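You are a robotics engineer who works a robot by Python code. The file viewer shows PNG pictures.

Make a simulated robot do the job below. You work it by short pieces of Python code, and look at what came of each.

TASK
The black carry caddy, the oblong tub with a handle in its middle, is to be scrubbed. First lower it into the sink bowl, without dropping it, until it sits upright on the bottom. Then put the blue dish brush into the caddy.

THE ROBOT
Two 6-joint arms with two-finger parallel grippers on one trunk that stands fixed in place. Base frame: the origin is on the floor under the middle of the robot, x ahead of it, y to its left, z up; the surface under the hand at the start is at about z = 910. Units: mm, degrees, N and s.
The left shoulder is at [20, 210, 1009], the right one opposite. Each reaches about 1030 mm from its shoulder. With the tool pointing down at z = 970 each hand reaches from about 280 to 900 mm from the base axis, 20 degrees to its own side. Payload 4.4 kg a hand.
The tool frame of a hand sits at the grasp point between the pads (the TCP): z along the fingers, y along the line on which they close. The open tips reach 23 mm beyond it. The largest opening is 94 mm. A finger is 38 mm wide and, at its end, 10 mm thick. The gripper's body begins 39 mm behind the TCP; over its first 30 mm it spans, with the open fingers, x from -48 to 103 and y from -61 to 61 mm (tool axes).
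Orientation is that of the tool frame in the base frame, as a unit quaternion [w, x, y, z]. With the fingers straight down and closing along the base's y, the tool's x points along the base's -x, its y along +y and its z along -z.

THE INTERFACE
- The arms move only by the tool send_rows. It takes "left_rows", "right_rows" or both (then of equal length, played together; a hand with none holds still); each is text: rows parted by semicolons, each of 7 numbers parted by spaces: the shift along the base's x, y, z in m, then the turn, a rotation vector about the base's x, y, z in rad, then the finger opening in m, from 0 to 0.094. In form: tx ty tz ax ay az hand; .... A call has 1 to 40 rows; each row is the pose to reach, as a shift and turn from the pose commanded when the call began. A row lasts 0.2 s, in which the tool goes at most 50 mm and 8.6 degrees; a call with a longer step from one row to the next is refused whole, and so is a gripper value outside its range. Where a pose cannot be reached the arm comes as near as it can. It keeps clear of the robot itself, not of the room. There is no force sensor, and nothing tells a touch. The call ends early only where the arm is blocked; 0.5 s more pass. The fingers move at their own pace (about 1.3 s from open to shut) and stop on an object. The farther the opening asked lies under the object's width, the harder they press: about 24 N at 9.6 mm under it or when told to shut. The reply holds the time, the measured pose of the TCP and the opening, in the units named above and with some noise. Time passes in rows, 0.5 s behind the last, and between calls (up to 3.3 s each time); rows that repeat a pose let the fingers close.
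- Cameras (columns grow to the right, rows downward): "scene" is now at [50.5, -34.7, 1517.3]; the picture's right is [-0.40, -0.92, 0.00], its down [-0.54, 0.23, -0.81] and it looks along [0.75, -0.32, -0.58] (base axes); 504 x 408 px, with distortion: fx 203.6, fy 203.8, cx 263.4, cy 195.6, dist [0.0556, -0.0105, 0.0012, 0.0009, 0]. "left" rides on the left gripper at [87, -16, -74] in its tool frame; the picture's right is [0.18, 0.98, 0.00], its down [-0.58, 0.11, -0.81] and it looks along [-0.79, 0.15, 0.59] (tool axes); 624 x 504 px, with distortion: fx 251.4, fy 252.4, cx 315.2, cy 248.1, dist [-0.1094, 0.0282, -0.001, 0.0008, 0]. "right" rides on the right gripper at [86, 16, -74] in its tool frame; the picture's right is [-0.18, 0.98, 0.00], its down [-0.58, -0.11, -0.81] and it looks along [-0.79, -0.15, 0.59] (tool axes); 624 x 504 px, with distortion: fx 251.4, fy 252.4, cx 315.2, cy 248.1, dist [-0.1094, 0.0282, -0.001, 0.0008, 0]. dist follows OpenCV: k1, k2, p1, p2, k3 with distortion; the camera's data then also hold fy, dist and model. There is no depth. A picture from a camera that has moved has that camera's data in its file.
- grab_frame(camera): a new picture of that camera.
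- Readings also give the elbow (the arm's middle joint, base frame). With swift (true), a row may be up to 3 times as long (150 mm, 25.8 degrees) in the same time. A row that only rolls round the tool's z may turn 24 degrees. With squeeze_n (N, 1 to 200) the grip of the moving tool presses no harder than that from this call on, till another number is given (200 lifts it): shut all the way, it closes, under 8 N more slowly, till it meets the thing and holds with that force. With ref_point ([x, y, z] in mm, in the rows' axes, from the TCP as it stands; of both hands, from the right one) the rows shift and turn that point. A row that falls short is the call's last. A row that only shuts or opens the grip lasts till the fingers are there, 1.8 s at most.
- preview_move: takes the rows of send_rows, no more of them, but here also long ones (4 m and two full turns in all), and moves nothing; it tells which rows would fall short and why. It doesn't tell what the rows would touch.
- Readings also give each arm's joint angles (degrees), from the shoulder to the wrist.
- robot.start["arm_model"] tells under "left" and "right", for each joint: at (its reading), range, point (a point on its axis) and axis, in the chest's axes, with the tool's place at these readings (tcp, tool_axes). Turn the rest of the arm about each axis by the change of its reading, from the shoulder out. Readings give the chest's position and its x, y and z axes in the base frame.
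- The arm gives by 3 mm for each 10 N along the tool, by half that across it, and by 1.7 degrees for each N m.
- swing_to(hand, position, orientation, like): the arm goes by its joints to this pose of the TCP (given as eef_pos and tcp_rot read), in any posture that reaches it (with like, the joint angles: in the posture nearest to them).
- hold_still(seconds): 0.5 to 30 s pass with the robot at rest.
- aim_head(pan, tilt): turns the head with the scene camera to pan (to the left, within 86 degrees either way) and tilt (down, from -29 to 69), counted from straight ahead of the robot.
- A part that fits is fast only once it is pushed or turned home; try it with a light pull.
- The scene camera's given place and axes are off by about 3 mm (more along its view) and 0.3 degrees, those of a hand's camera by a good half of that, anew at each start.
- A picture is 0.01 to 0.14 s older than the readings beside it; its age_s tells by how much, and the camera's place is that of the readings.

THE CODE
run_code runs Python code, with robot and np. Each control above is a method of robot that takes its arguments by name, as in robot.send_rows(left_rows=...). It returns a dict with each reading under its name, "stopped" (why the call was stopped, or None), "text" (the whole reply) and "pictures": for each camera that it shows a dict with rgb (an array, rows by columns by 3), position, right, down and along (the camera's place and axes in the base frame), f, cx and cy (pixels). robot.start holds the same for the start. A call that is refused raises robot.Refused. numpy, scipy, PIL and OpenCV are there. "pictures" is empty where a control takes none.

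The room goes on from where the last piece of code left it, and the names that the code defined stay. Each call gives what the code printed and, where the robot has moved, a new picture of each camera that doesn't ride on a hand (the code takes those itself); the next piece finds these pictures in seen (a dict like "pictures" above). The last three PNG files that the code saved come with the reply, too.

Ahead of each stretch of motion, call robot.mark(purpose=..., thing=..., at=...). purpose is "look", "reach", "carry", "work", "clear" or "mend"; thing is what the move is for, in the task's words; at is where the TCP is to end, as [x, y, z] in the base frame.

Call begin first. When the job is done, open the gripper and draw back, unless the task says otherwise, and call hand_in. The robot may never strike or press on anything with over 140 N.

Request:
begin()

```text
The code runs in /workdir/runs/start0.
t: 0.0
left_eef_pos: [448.4, -3.4, 1340.6]
left_tcp_rot: [0.001, 0.185, 0.983, 0.0]
left_finger_gap: 94.1
left_joint angles: [-48.1, 19.1, 0.0, 83.4, -13.2, 92.6, 27.9]
left_elbow: [150.2, 221.9, 1461.6]
right_eef_pos: [432.3, -493.3, 1359.8]
right_tcp_rot: [0.0, 0.185, 0.983, 0.0]
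right_finger_gap: 93.8
right_joint angles: [2.5, 2.6, 0.0, 77.5, -20.3, 98.4, 15.6]
right_elbow: [80.5, -371.1, 1446.3]
chest position: [0.5, 0.2, 1008.8]
chest axes: [[1.0, 0.0, 0.0], [0.0, 1.0, 0.0], [0.0, 0.0, 1.0]]
head pan, tilt: [-23.3, 35.8]
at 0 s; pictures: scene
```

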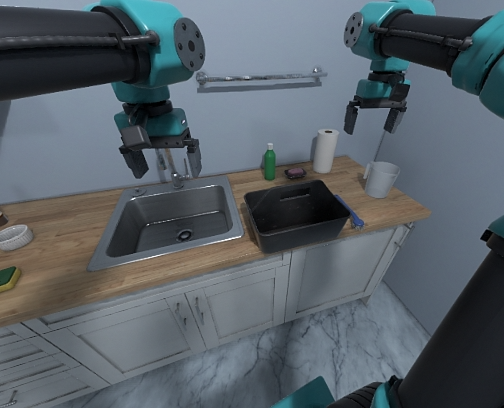

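```python
import numpy as np, cv2, json
from PIL import Image
print(robot.start.keys())
print(robot.start['text'])
print(json.dumps(robot.start['arm_model'], default=str))
P={}
for c in ['scene','left','right']:
    r=robot.grab_frame(camera=c)
    p=r['pictures'][c]; P[c]=p
    print(c,{k:v for k,v in p.items() if k!='rgb'})
    im=Image.fromarray(p['rgb'])
    s=3 if c=='scene' else 2
    im.resize((im.width*s,im.height*s),Image.LANCZOS).save(f'{c}0.png')
```

```text
dict_keys(['stopped', 'text', 't', 'left_eef_pos', 'left_tcp_rot', 'left_finger_gap', 'left_joint angles', 'left_elbow', 'right_eef_pos', 'right_tcp_rot', 'right_finger_gap', 'right_joint angles', 'right_elbow', 'chest position', 'chest axes', 'head pan, tilt', 'pictures', 'arm_model'])
t: 0.0
left_eef_pos: [448.4, -3.4, 1340.6]
left_tcp_rot: [0.001, 0.185, 0.983, 0.0]
left_finger_gap: 94.1
left_joint angles: [-48.1, 19.1, 0.0, 83.4, -13.2, 92.6, 27.9]
left_elbow: [150.2, 221.9, 1461.6]
right_eef_pos: [432.3, -493.3, 1359.8]
right_tcp_rot: [0.0, 0.185, 0.983, 0.0]
right_finger_gap: 93.8
right_joint angles: [2.5, 2.6, 0.0, 77.5, -20.3, 98.4, 15.6]
right_elbow: [80.5, -371.1, 1446.3]
chest position: [0.5, 0.2, 1008.8]
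chest axes: [[1.0, 0.0, 0.0], [0.0, 1.0, 0.0], [0.0, 0.0, 1.0]]
head pan, tilt: [-23.3, 35.8]
{"left": {"at": [-48.11, 19.05, 0.0, 83.42, -13.25, 92.65, 27.93], "range": [[-129.0, 129.0], [-84.0, 118.0], [0.0, 0.0], [2.0, 147.0], [-164.0, 164.0], [-115.0, 115.0], [-172.0, 172.0]], "point": [[20.0, 148.4, -167.7], [20.0, 209.6, 0.0], [50.6, 223.1, 136.2], [147.8, 222.7, 451.5], [231.0, 140.6, 496.8], [448.7, -4.0, 508.5], [448.7, -4.0, 438.5]], "axis": [[0.0, 0.3429, 0.9394], [0.7445, 0.6272, -0.2289], [0.0, 0.0, 0.0], [0.7445, 0.6272, -0.2289], [-0.6519, 0.7569, -0.0463], [0.7577, 0.6526, -0.0001], [-0.0001, 0.0002, 1.0]], "slides": [false, false, false, false, false, false, false], "tcp": [448.7, -4.0, 331.5], "tool_axes": [[-0.9315, 0.3638, -0.0001], [0.3638, 0.9315, -0.0001], [0.0001, -0.0002, -1.0]]}, "right": {"at": [2.5, 2.58, 0.0, 77.52, -20.27, 98.45, 15.55], "range": [[-129.0, 129.0], [-84.0, 118.0], [0.0, 0.0], [2.0, 147.0], [-164.0, 164.0], [-115.0, 115.0], [-172.0, 172.0]], "point": [[20.0, -148.4, -167.7], [20.0, -209.6, 0.0], [26.3, -257.9, 131.5], [81.9, -371.7, 436.2], [191.5, -397.0, 491.6], [432.3, -492.3, 528.6], [432.3, -492.3, 458.6]], "axis": [[0.0, 0.3429, -0.9394], [0.0436, 0.9385, 0.3426], [0.0, 0.0, 0.0], [0.0436, 0.9385, 0.3426], [0.9842, -0.0993, 0.1469], [0.1004, 0.9949, 0.0], [0.0, 0.0, -1.0]], "slides": [false, false, false, false, false, false, false], "tcp": [432.3, -492.3, 351.6], "tool_axes": [[-0.9316, 0.3635, 0.0], [0.3635, 0.9316, 0.0], [0.0, 0.0, -1.0]]}}
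scene {'position': array([  50.5,  -34.7, 1517.3]), 'right': array([-0.3954, -0.9185,  0.    ]), 'down': array([-0.5372,  0.2312, -0.8112]), 'along': array([ 0.7451, -0.3207, -0.5848]), 'f': 203.6, 'cx': 263.4, 'cy': 195.6, 'fy': 203.8, 'dist': array([ 0.0556, -0.0105,  0.0012,  0.0009,  0.    ]), 'model': 'radial', 'age_s': 0.038}
left {'position': array([ 362.2,   13.2, 1414.4]), 'right': array([ 1.860e-01,  9.825e-01, -5.000e-04]), 'down': array([ 0.5808, -0.1096,  0.8067]), 'along': array([ 0.7925, -0.1503, -0.591 ]), 'f': 251.4, 'cx': 315.2, 'cy': 248.1, 'fy': 252.4, 'dist': array([-0.1094,  0.0282, -0.001 ,  0.0008,  0.    ]), 'model': 'radial', 'age_s': 0.046}
right {'position': array([ 358.1, -446.6, 1434. ]), 'right': array([ 5.285e-01,  8.489e-01, -6.000e-04]), 'down': array([ 0.5019, -0.3118,  0.8068]), 'along': array([ 0.6847, -0.4267, -0.5908]), 'f': 251.4, 'cx': 315.2, 'cy': 248.1, 'fy': 252.4, 'dist': array([-0.1094,  0.0282, -0.001 ,  0.0008,  0.    ]), 'model': 'radial', 'age_s': 0.026}
at 0 s; pictures: scene0.png, left0.png, right0.png
```

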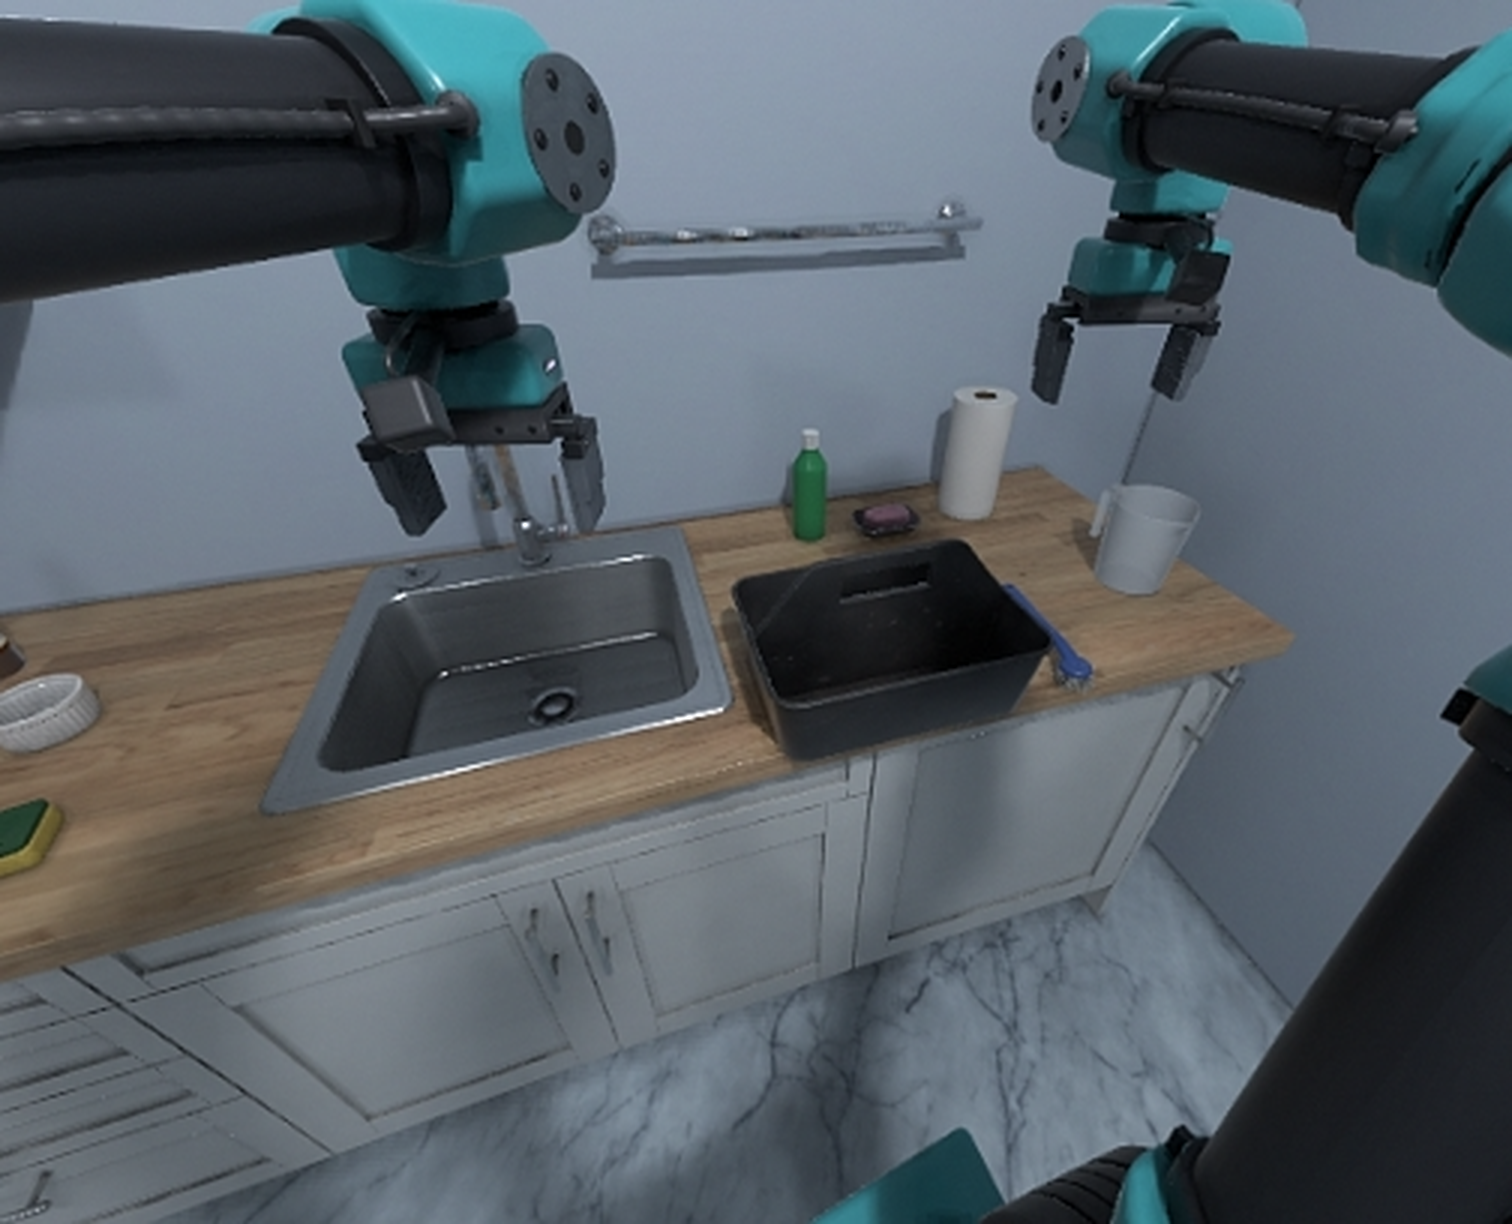

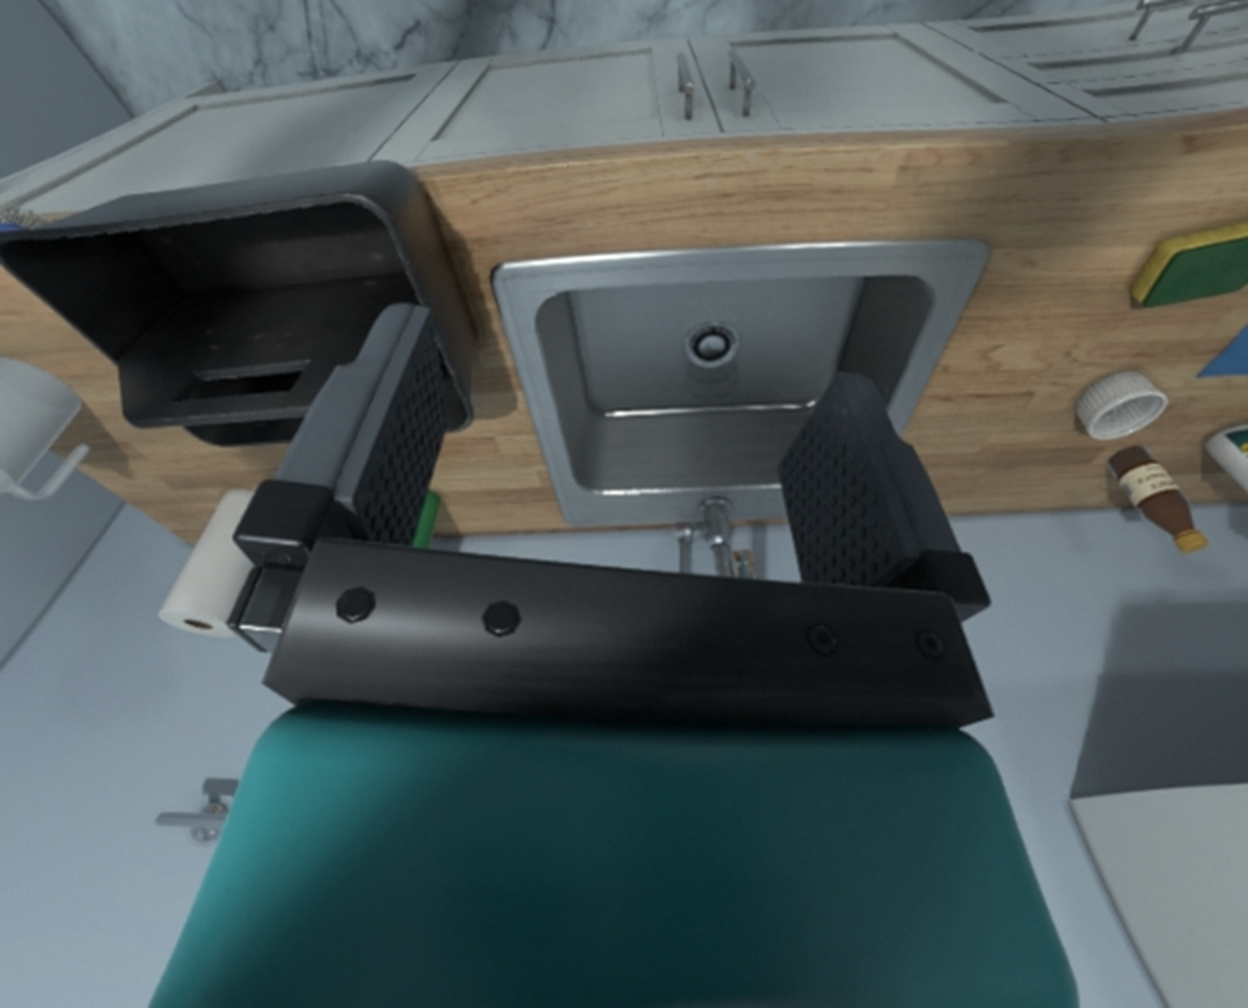

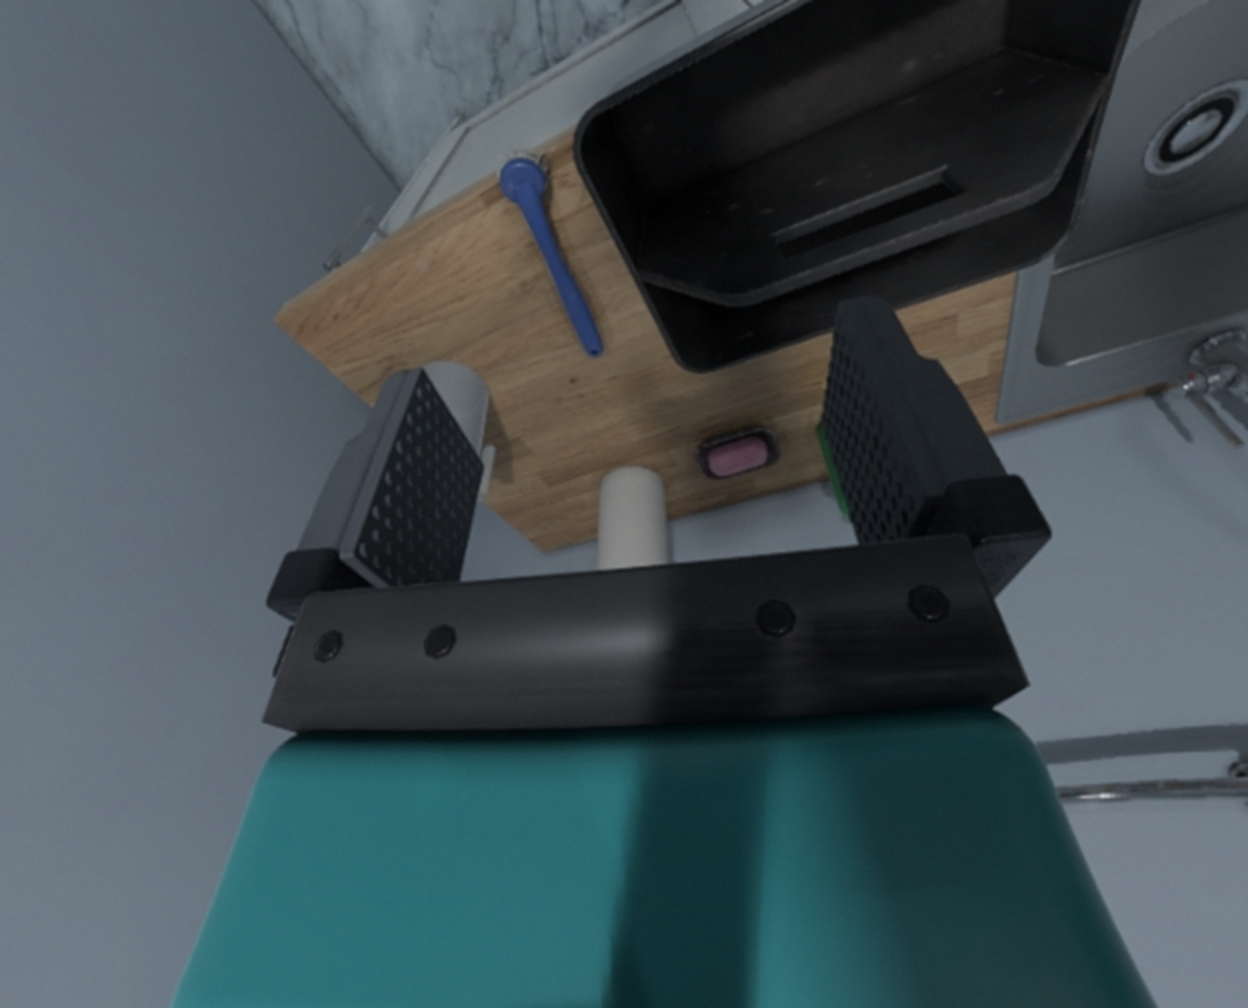

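```python
from PIL import ImageDraw
from scipy.spatial.transform import Rotation as Rot
def K(p): return np.array([[p['f'],0,p['cx']],[0,p.get('fy',p['f']),p['cy']],[0,0,1.]])
def Rm(p): return np.array([p['right'],p['down'],p['along']]).T
def ray(p,uv):
    n=cv2.undistortPointsIter(np.array([[uv]],float),K(p),np.array(p['dist'],float),None,None,(cv2.TERM_CRITERIA_COUNT|cv2.TERM_CRITERIA_EPS,100,1e-9))[0,0]
    d=Rm(p)@np.array([n[0],n[1],1]); return np.array(p['position'],float),d/np.linalg.norm(d)
def onz(p,uv,z):
    o,d=ray(p,uv); return o+d*(z-o[2])/d[2]
def proj(p,X):
    X=np.atleast_2d(np.array(X,float)); c=(X-p['position'])@Rm(p)
    return cv2.projectPoints(c,np.zeros(3),np.zeros(3),K(p),np.array(p['dist'],float))[0][:,0]
def tri(*obs):
    A=np.zeros((3,3));b=np.zeros(3);rs=[ray(p,uv) for p,uv in obs]
    for o,d in rs:
        M=np.eye(3)-np.outer(d,d);A+=M;b+=M@o
    X=np.linalg.solve(A,b)
    return X.round(1),[round(float(np.linalg.norm(np.cross(X-o,d))),1) for o,d in rs]
def crop(p,box,s,name,gamma=1.0,step=10,pts=None,lines=None):
    x0,y0,x1,y1=box
    a=p['rgb'].astype(float)/255
    a=(a**gamma*255).astype(np.uint8)
    im=Image.fromarray(a).crop(box).resize(((x1-x0)*s,(y1-y0)*s),Image.BICUBIC)
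    d=ImageDraw.Draw(im)
    f=lambda u,v:((u-x0+.5)*s,(v-y0+.5)*s)
    for x in range((x0//step+1)*step,x1,step):
        X=f(x,0)[0]; d.line([(X,0),(X,8)],fill='yellow'); d.text((X+2,8),str(x),fill='yellow')
        for y in range((y0//step+1)*step,y1,step):
            Y=f(0,y)[1]; d.ellipse([X-1,Y-1,X+1,Y+1],fill='yellow')
    for y in range((y0//step+1)*step,y1,step):
        Y=f(0,y)[1]; d.line([(0,Y),(8,Y)],fill='yellow'); d.text((10,Y-4),str(y),fill='yellow')
    if pts is not None:
        for u,v in proj(p,pts):
            X,Y=f(u,v); d.ellipse([X-3,Y-3,X+3,Y+3],outline='red')
    if lines is not None:
        for L in lines:
            d.line([f(u,v) for u,v in proj(p,L)],fill='red')
    im.save(name)
crop(P['scene'],(230,165,380,265),9,'a.png',0.55)
crop(P['left'],(0,65,250,235),6,'b.png',0.55)
crop(P['right'],(235,0,585,200),4,'c.png',0.55)
```

```text
at 0 s; pictures: a.png, b.png, c.png
```

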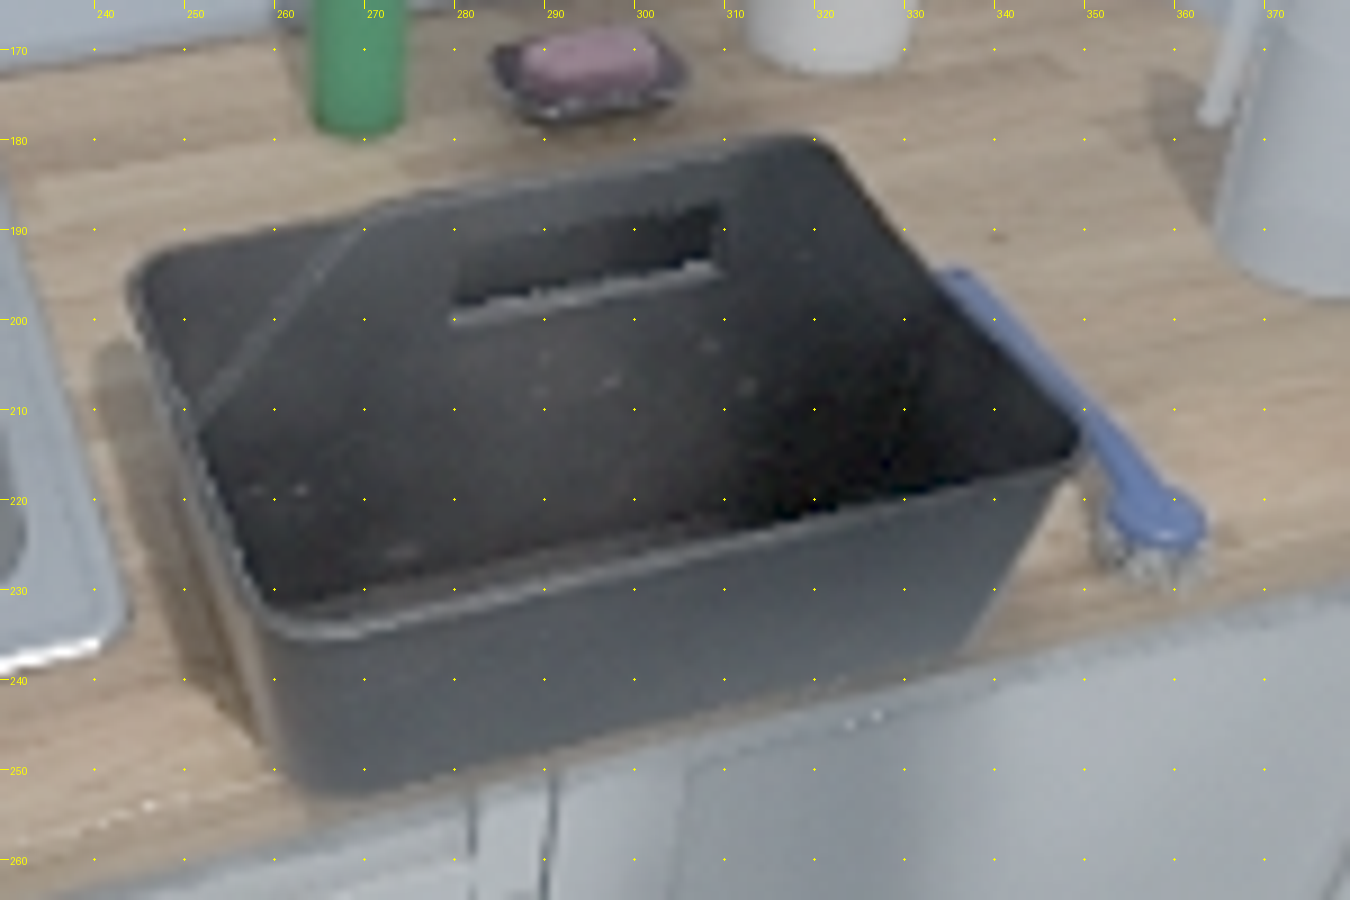

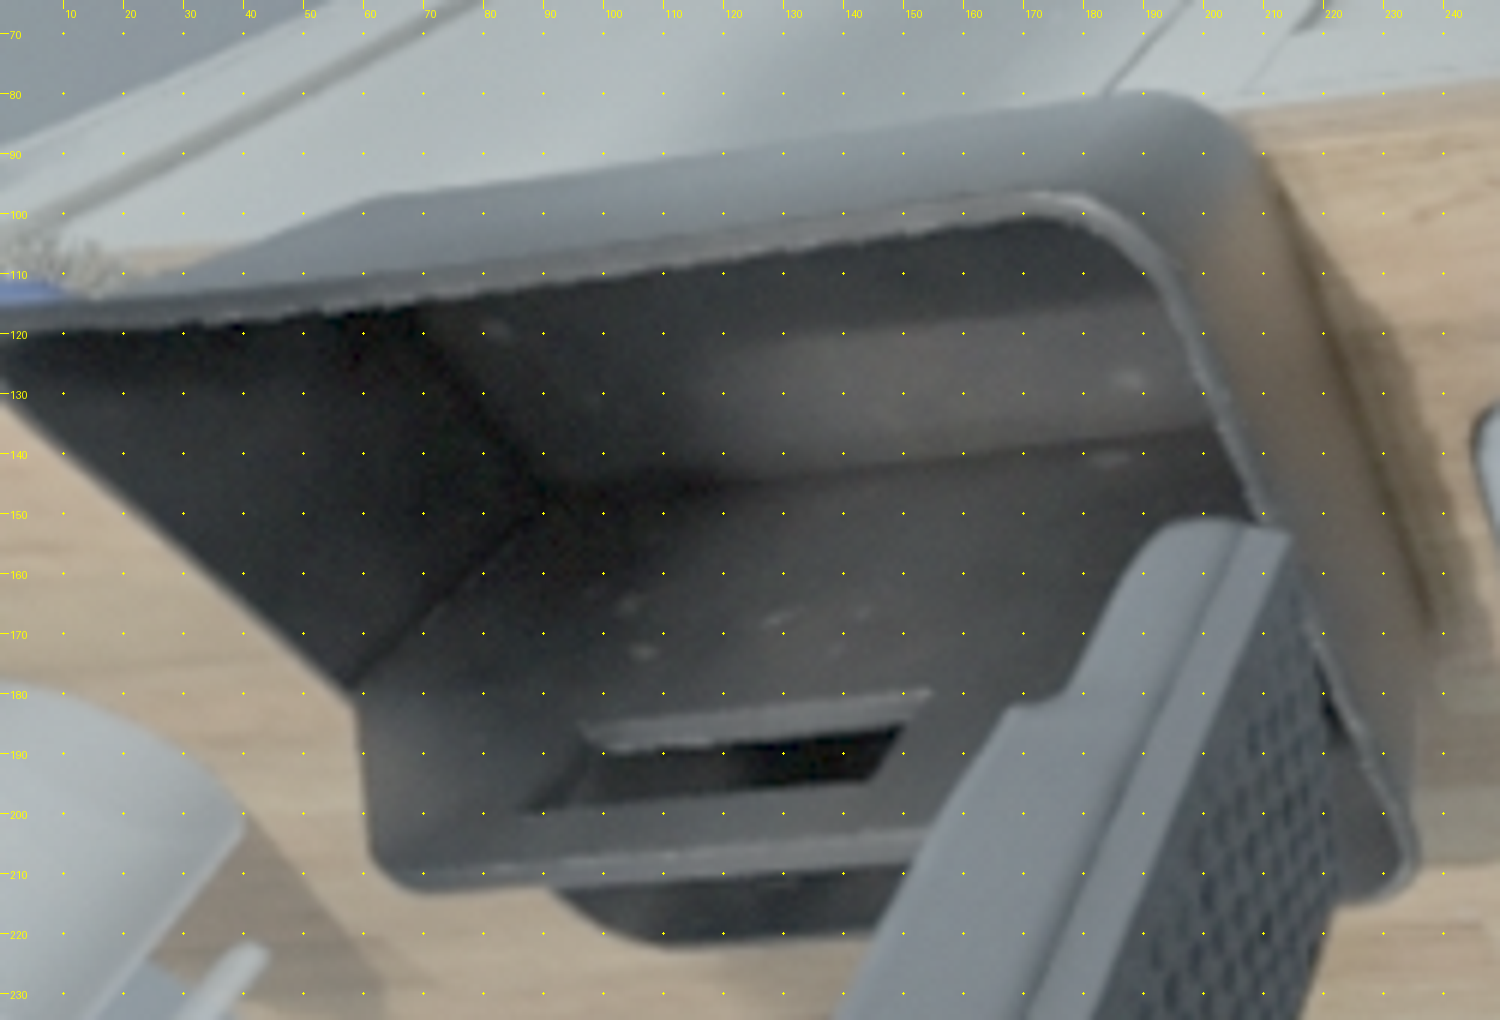

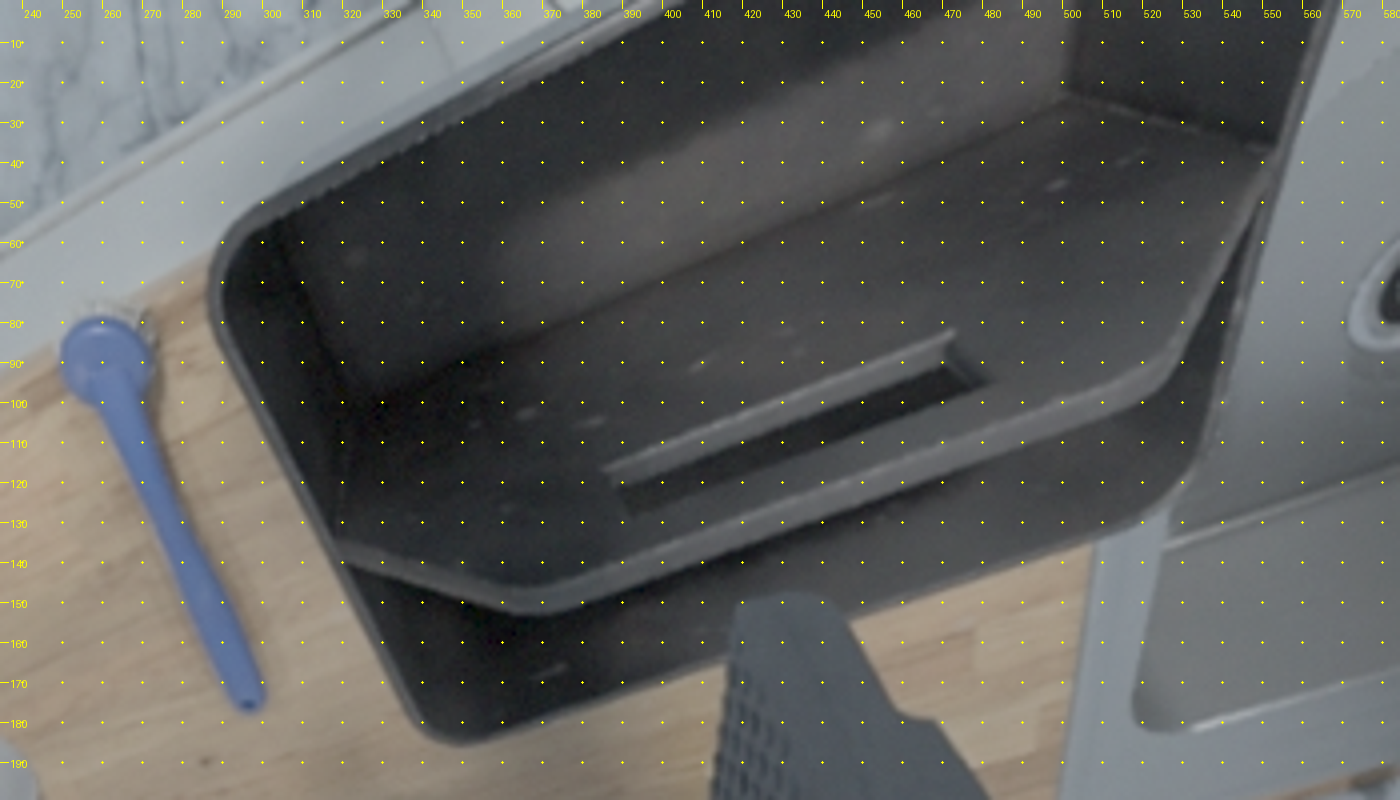

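```python
S,L,R=P['scene'],P['left'],P['right']
print('slot bottom near, +y end',tri((S,(279.3,200.7)),(L,(154.8,179.6)),(R,(473.2,82))))
print('slot bottom near, -y end',tri((S,(309.8,195)),(L,(96,185)),(R,(385,116.5))))
print('slot top near +y',tri((S,(280.3,192.5)),(L,(144.7,194.5)),(R,(482,95.5))))
print('slot top near -y',tri((S,(310,186.8)),(L,(86,200.3)),(R,(392.5,129))))
print('speck',tri((S,(297.5,207)),(L,(129,167.7)),(R,(409,90.8))))
print('speck',tri((S,(308.5,203)),(L,(106.8,173)),(R,(383,105))))
print('speck',tri((S,(312.7,207.3)),(L,(104,165.3)),(R,(366,102.7))))
print('speck low',tri((S,(274.3,226)),(L,(184.3,141)),(R,(453.5,49.5))))
print('speck floor',tri((L,(187.5,127.7)),(R,(454.3,32.3))))
print('divider end +y',tri((S,(251.3,211.5)),(R,(552,38))))
print('divider end -y',tri((L,(57,179)),(R,(319.5,134))))
print('brush head',tri((S,(358,221.5)),(R,(260.5,88.5))))
print('brush tail',tri((S,(335.5,194.5)),(R,(296.5,175.5))))
print('knot',tri((S,(340.5,191)),(R,(286,189.8))))
crop(P['scene'],(80,140,260,280),8,'a.png',0.8)
crop(P['left'],(235,105,505,300),5,'b.png',0.8)
crop(P['right'],(480,0,624,240),5,'c.png',0.8)
```

```text
slot bottom near, +y end (array([ 580.1, -326.4, 1058.5]), [1.4, 1.1, 0.7])
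slot bottom near, -y end (array([ 565.1, -451.2, 1058.9]), [1.7, 1.3, 0.7])
slot top near +y (array([ 581. , -329.8, 1095.6]), [0.3, 0.1, 0.2])
slot top near -y (array([ 565.9, -447.5, 1098.7]), [1.7, 0.9, 1.1])
speck (array([ 570.9, -404.3, 1011.1]), [1.0, 0.8, 0.4])
speck (array([ 564.9, -448.7, 1022.2]), [1.0, 0.8, 0.5])
speck (array([ 561.9, -471.9,  994.1]), [1.4, 1.0, 0.8])
speck low (array([ 580.9, -310.5,  934.9]), [1.1, 0.9, 0.5])
speck floor (array([ 564.4, -299.5,  913.4]), [0.2, 0.2])
divider end +y (array([ 591.6, -220.4, 1033. ]), [1.5, 1.5])
divider end -y (array([ 550.6, -559. , 1029.5]), [1.5, 1.5])
brush head (array([ 458.6, -623.2,  951.7]), [1.6, 1.6])
brush tail (array([ 667.2, -691.2,  927.2]), [2.6, 2.6])
knot (array([ 696.9, -748.7,  914.6]), [1.2, 1.2])
at 0 s; pictures: a.png, b.png, c.png
```

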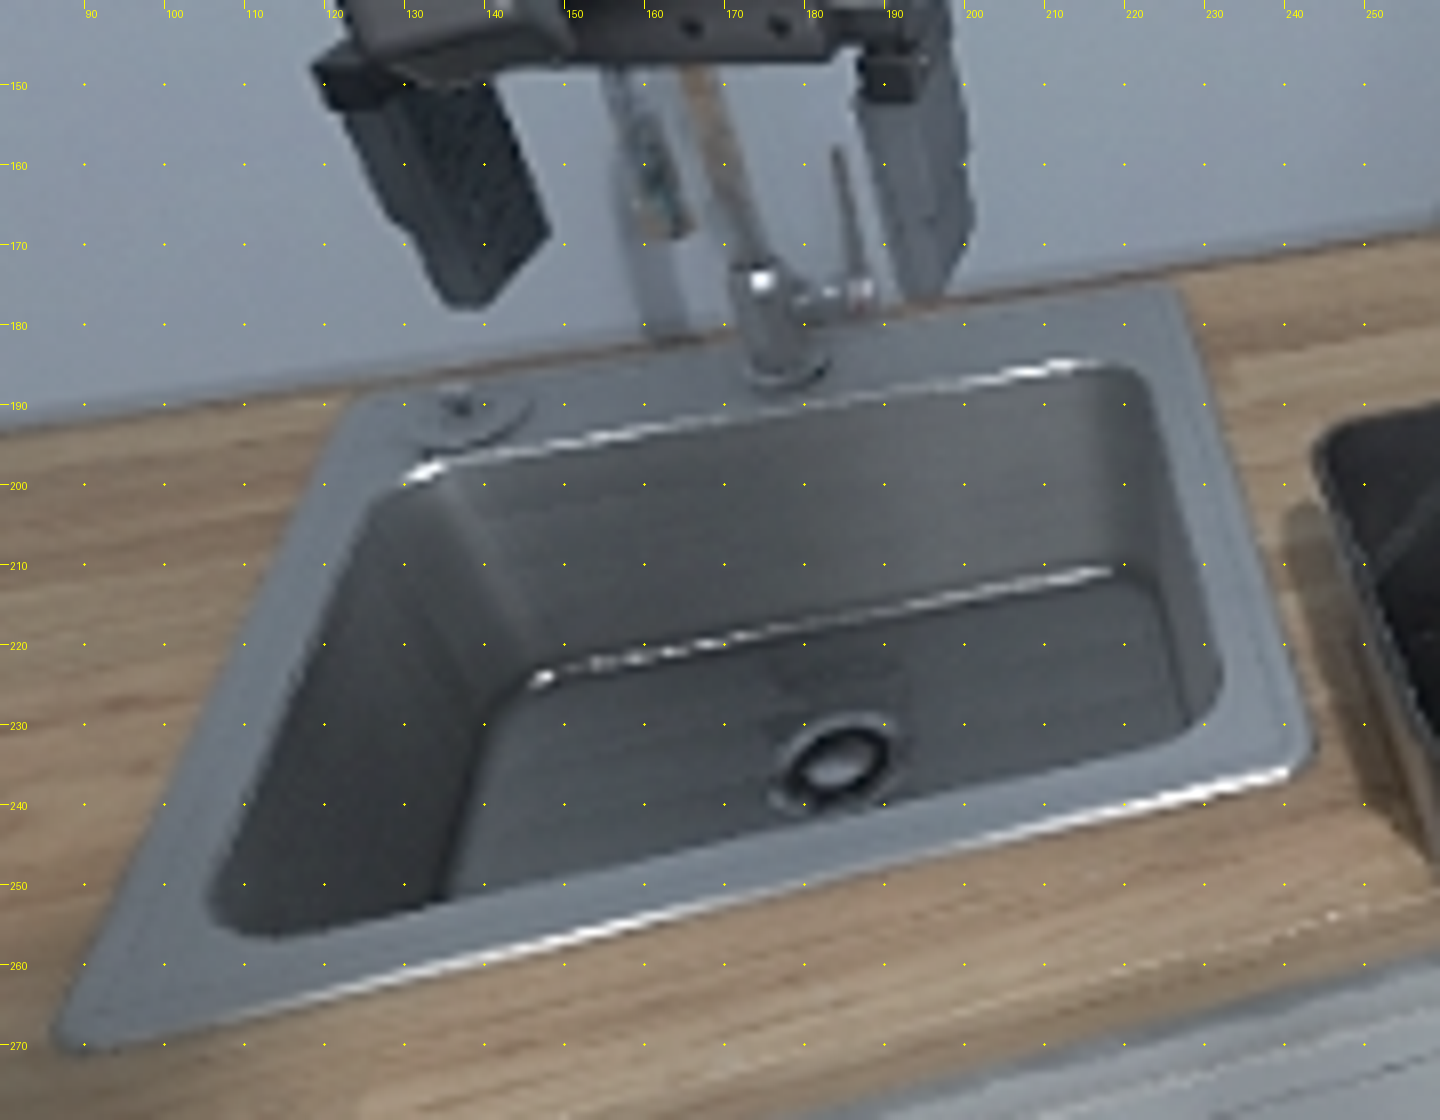

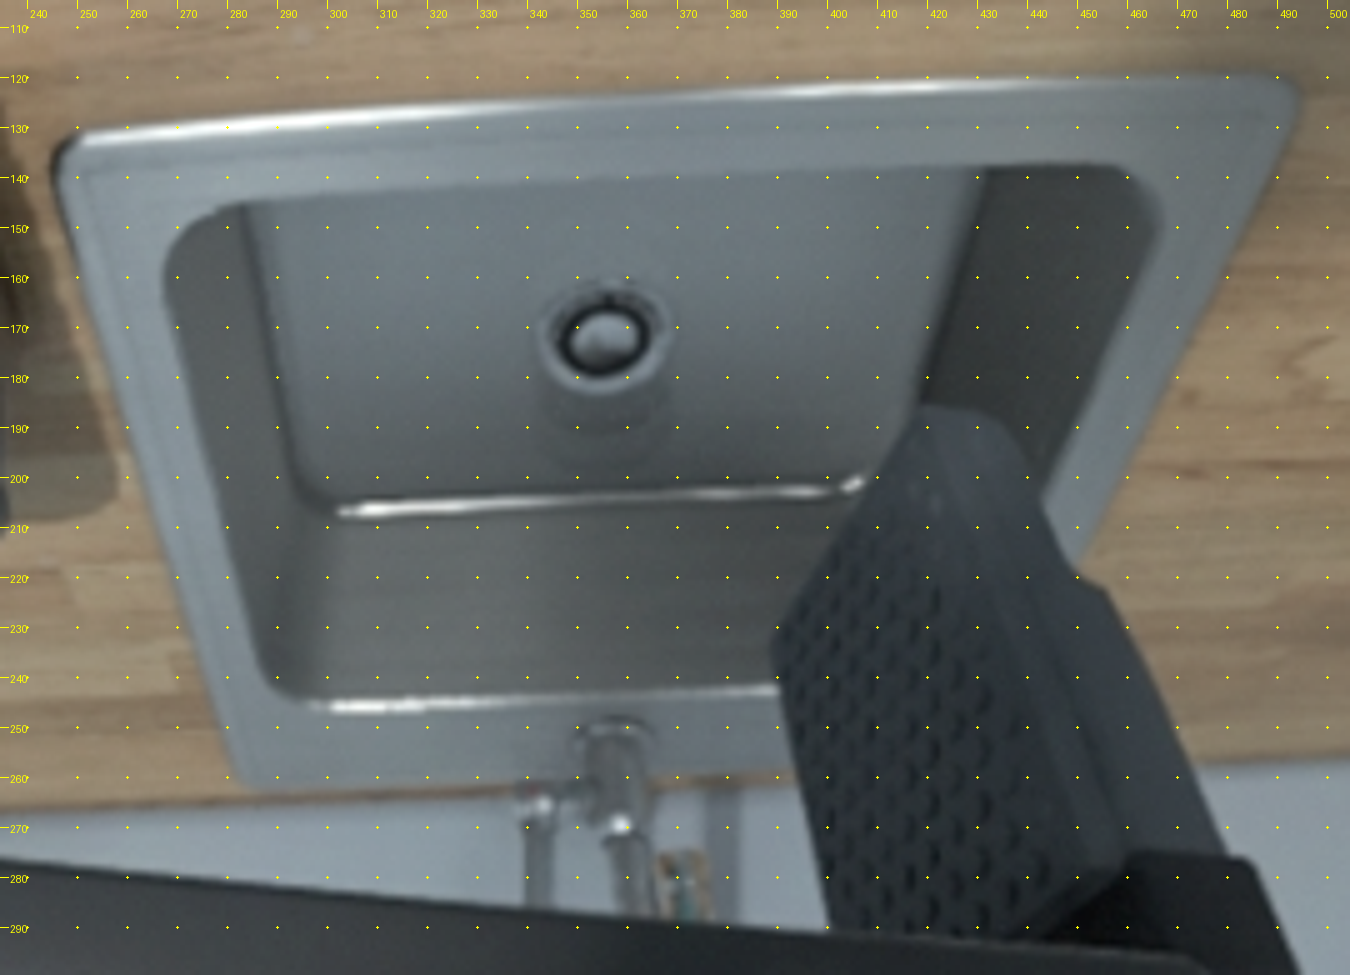

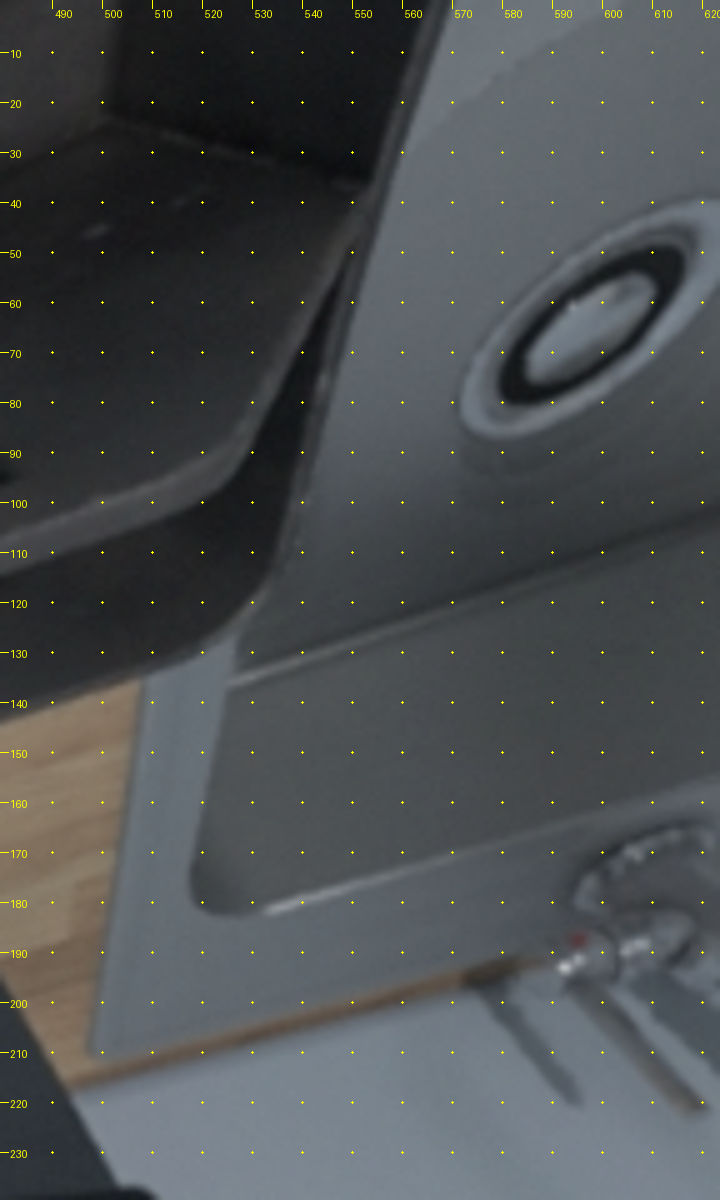

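```python
print('drain',tri((S,(184.2,235)),(L,(355.3,172.7)),(R,(598,64.5))))
print('spout end',tri((S,(163,168.5)),(L,(371,275.5))))
print('tap base',tri((S,(178,185.5)),(L,(357.5,251)),(R,(610,175))))
print('lever top',tri((S,(184,157.7)),(R,(619,221.5))))
print('sink far right corner',tri((S,(226.5,175.3)),(L,(282.5,262.3)),(R,(497,210.5))))
def rect(p,z,xr,yr,s=2,gamma=.7):
    xs=np.arange(xr[1],xr[0],-1/s); ys=np.arange(yr[1],yr[0],-1/s)
    Y,X=np.meshgrid(ys,xs); pts=np.stack([X,Y,np.full_like(X,z)],-1).reshape(-1,3)
    c=(pts-p['position'])@Rm(p); x=c[:,0]/c[:,2]; y=c[:,1]/c[:,2]; k1,k2,p1,p2,k3=p['dist']; r2=x*x+y*y
    g=1+k1*r2+k2*r2*r2
    u=p['f']*(x*g+2*p1*x*y+p2*(r2+2*x*x))+p['cx']; v=p['fy']*(y*g+p1*(r2+2*y*y)+2*p2*x*y)+p['cy']
    u[c[:,2]<=0]=-10
    a=cv2.remap(p['rgb'],u.reshape(X.shape).astype('f4'),v.reshape(X.shape).astype('f4'),cv2.INTER_CUBIC)
    im=Image.fromarray(((a/255.)**gamma*255).astype('u1')); d=ImageDraw.Draw(im)
    for yy in range(int(np.ceil(yr[0]/50))*50,yr[1],50):
        d.text(((yr[1]-yy)*s+2,2),str(yy),fill='yellow')
        for xx in range(int(np.ceil(xr[0]/50))*50,xr[1],50):
            a_,b_=(yr[1]-yy)*s,(xr[1]-xx)*s
            d.line([(a_-3,b_),(a_+3,b_)],fill='yellow');d.line([(a_,b_-3),(a_,b_+3)],fill='yellow')
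    for xx in range(int(np.ceil(xr[0]/50))*50,xr[1],50): d.text((2,(xr[1]-xx)*s),str(xx),fill='yellow')
    return im
rect(S,913,(400,1000),(-800,420),1.3).save('a.png')
rect(L,913,(400,1000),(-800,420),1.3).save('b.png')
rect(R,913,(400,1000),(-800,420),1.3).save('c.png')
```

```text
drain (array([882.4,  46.4, 742.4]), [0.3, 0.5, 0.7])
spout end (array([ 888.5,   46.1, 1119.8]), [0.7, 0.7])
tap base (array([1084. ,   23.1,  916.7]), [2.7, 6.8, 7.1])
lever top (array([1076.1,  -43.2, 1068.2]), [1.5, 1.5])
sink far right corner (array([1097.3, -248.4,  911.1]), [0.3, 2.3, 2.1])
at 0 s; pictures: a.png, b.png, c.png
```

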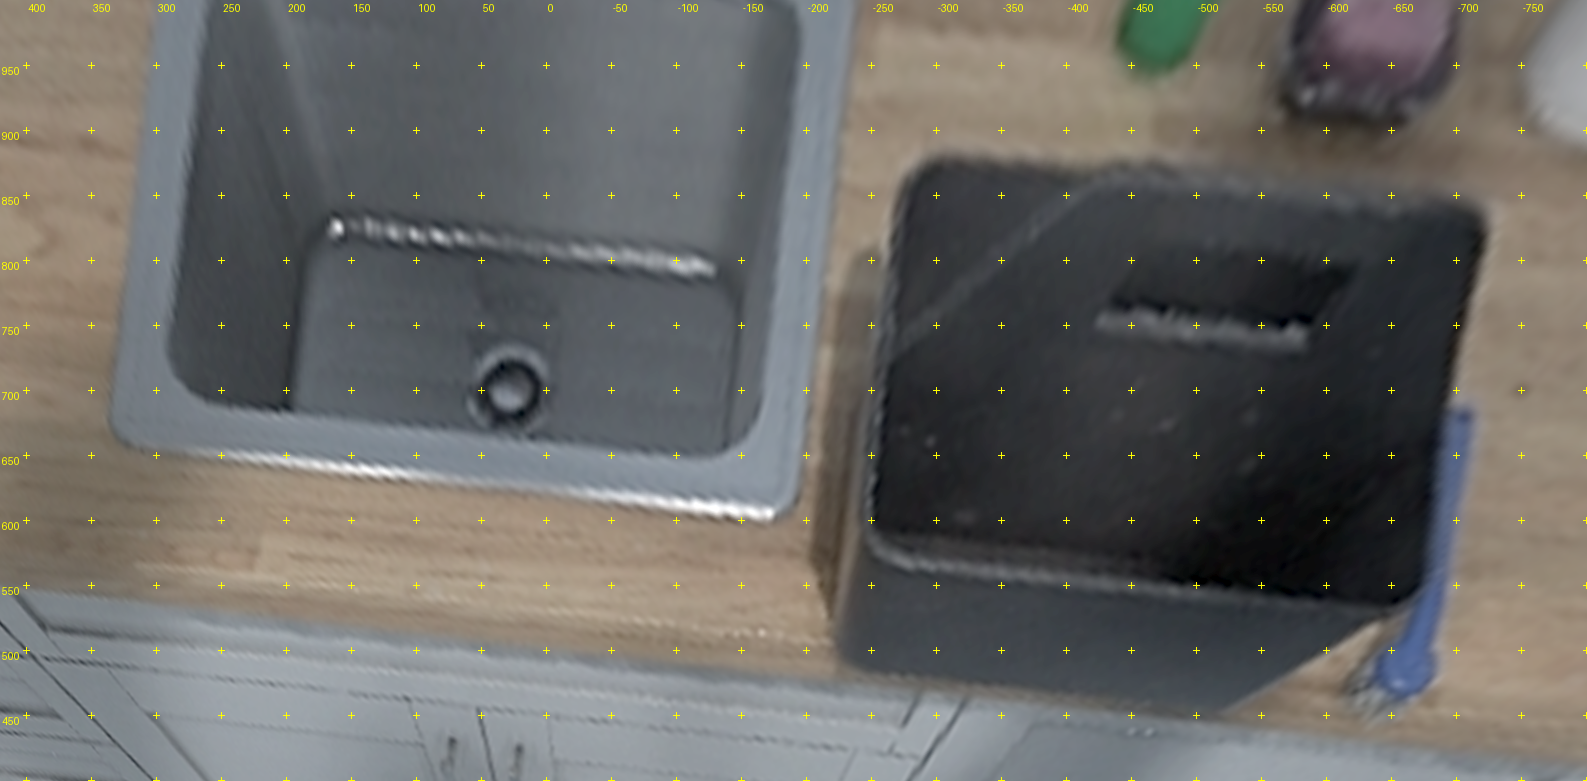

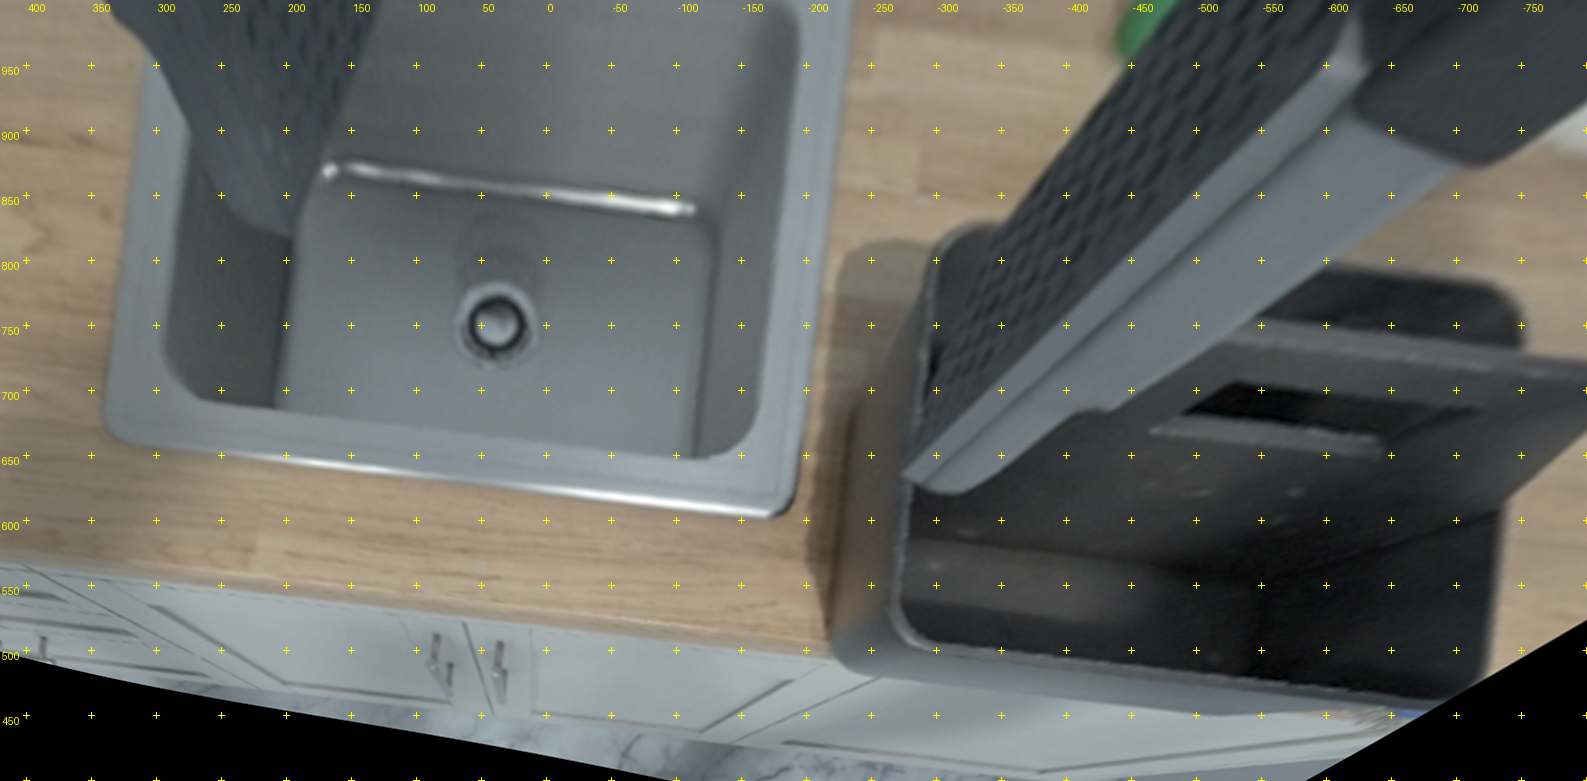

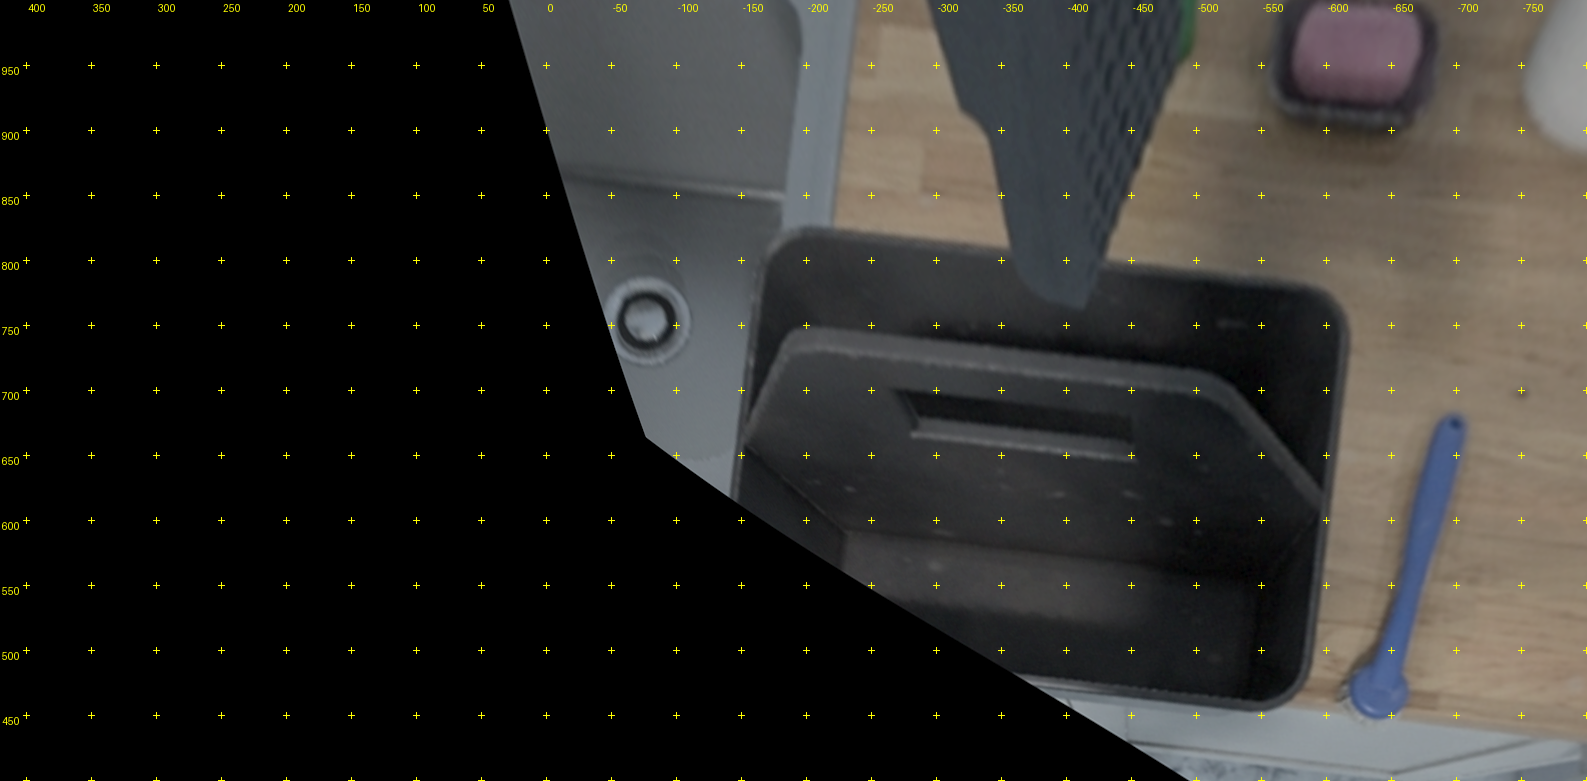

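```python
ims=[rect(p,1030,(420,760),(-620,-170),1.5,.55) for p in (S,L,R)]
W=Image.new('RGB',(ims[0].width*2,ims[0].height*2))
for i,im in enumerate(ims): W.paste(im,((i%2)*im.width,(i//2)*im.height))
W.save('a.png')
ims=[rect(p,1118,(500,660),(-600,-200),3,.55) for p in (S,L,R)]
W=Image.new('RGB',(ims[0].width,ims[0].height*3))
for i,im in enumerate(ims): W.paste(im,(0,i*im.height))
W.save('b.png')
ims=[rect(p,913,(580,1150),(-280,380),1.2,.8) for p in (S,L)]
W=Image.new('RGB',(ims[0].width*2,ims[0].height))
for i,im in enumerate(ims): W.paste(im,(i*im.width,0))
W.save('c.png')
```

```text
at 0 s; pictures: a.png, b.png, c.png
```

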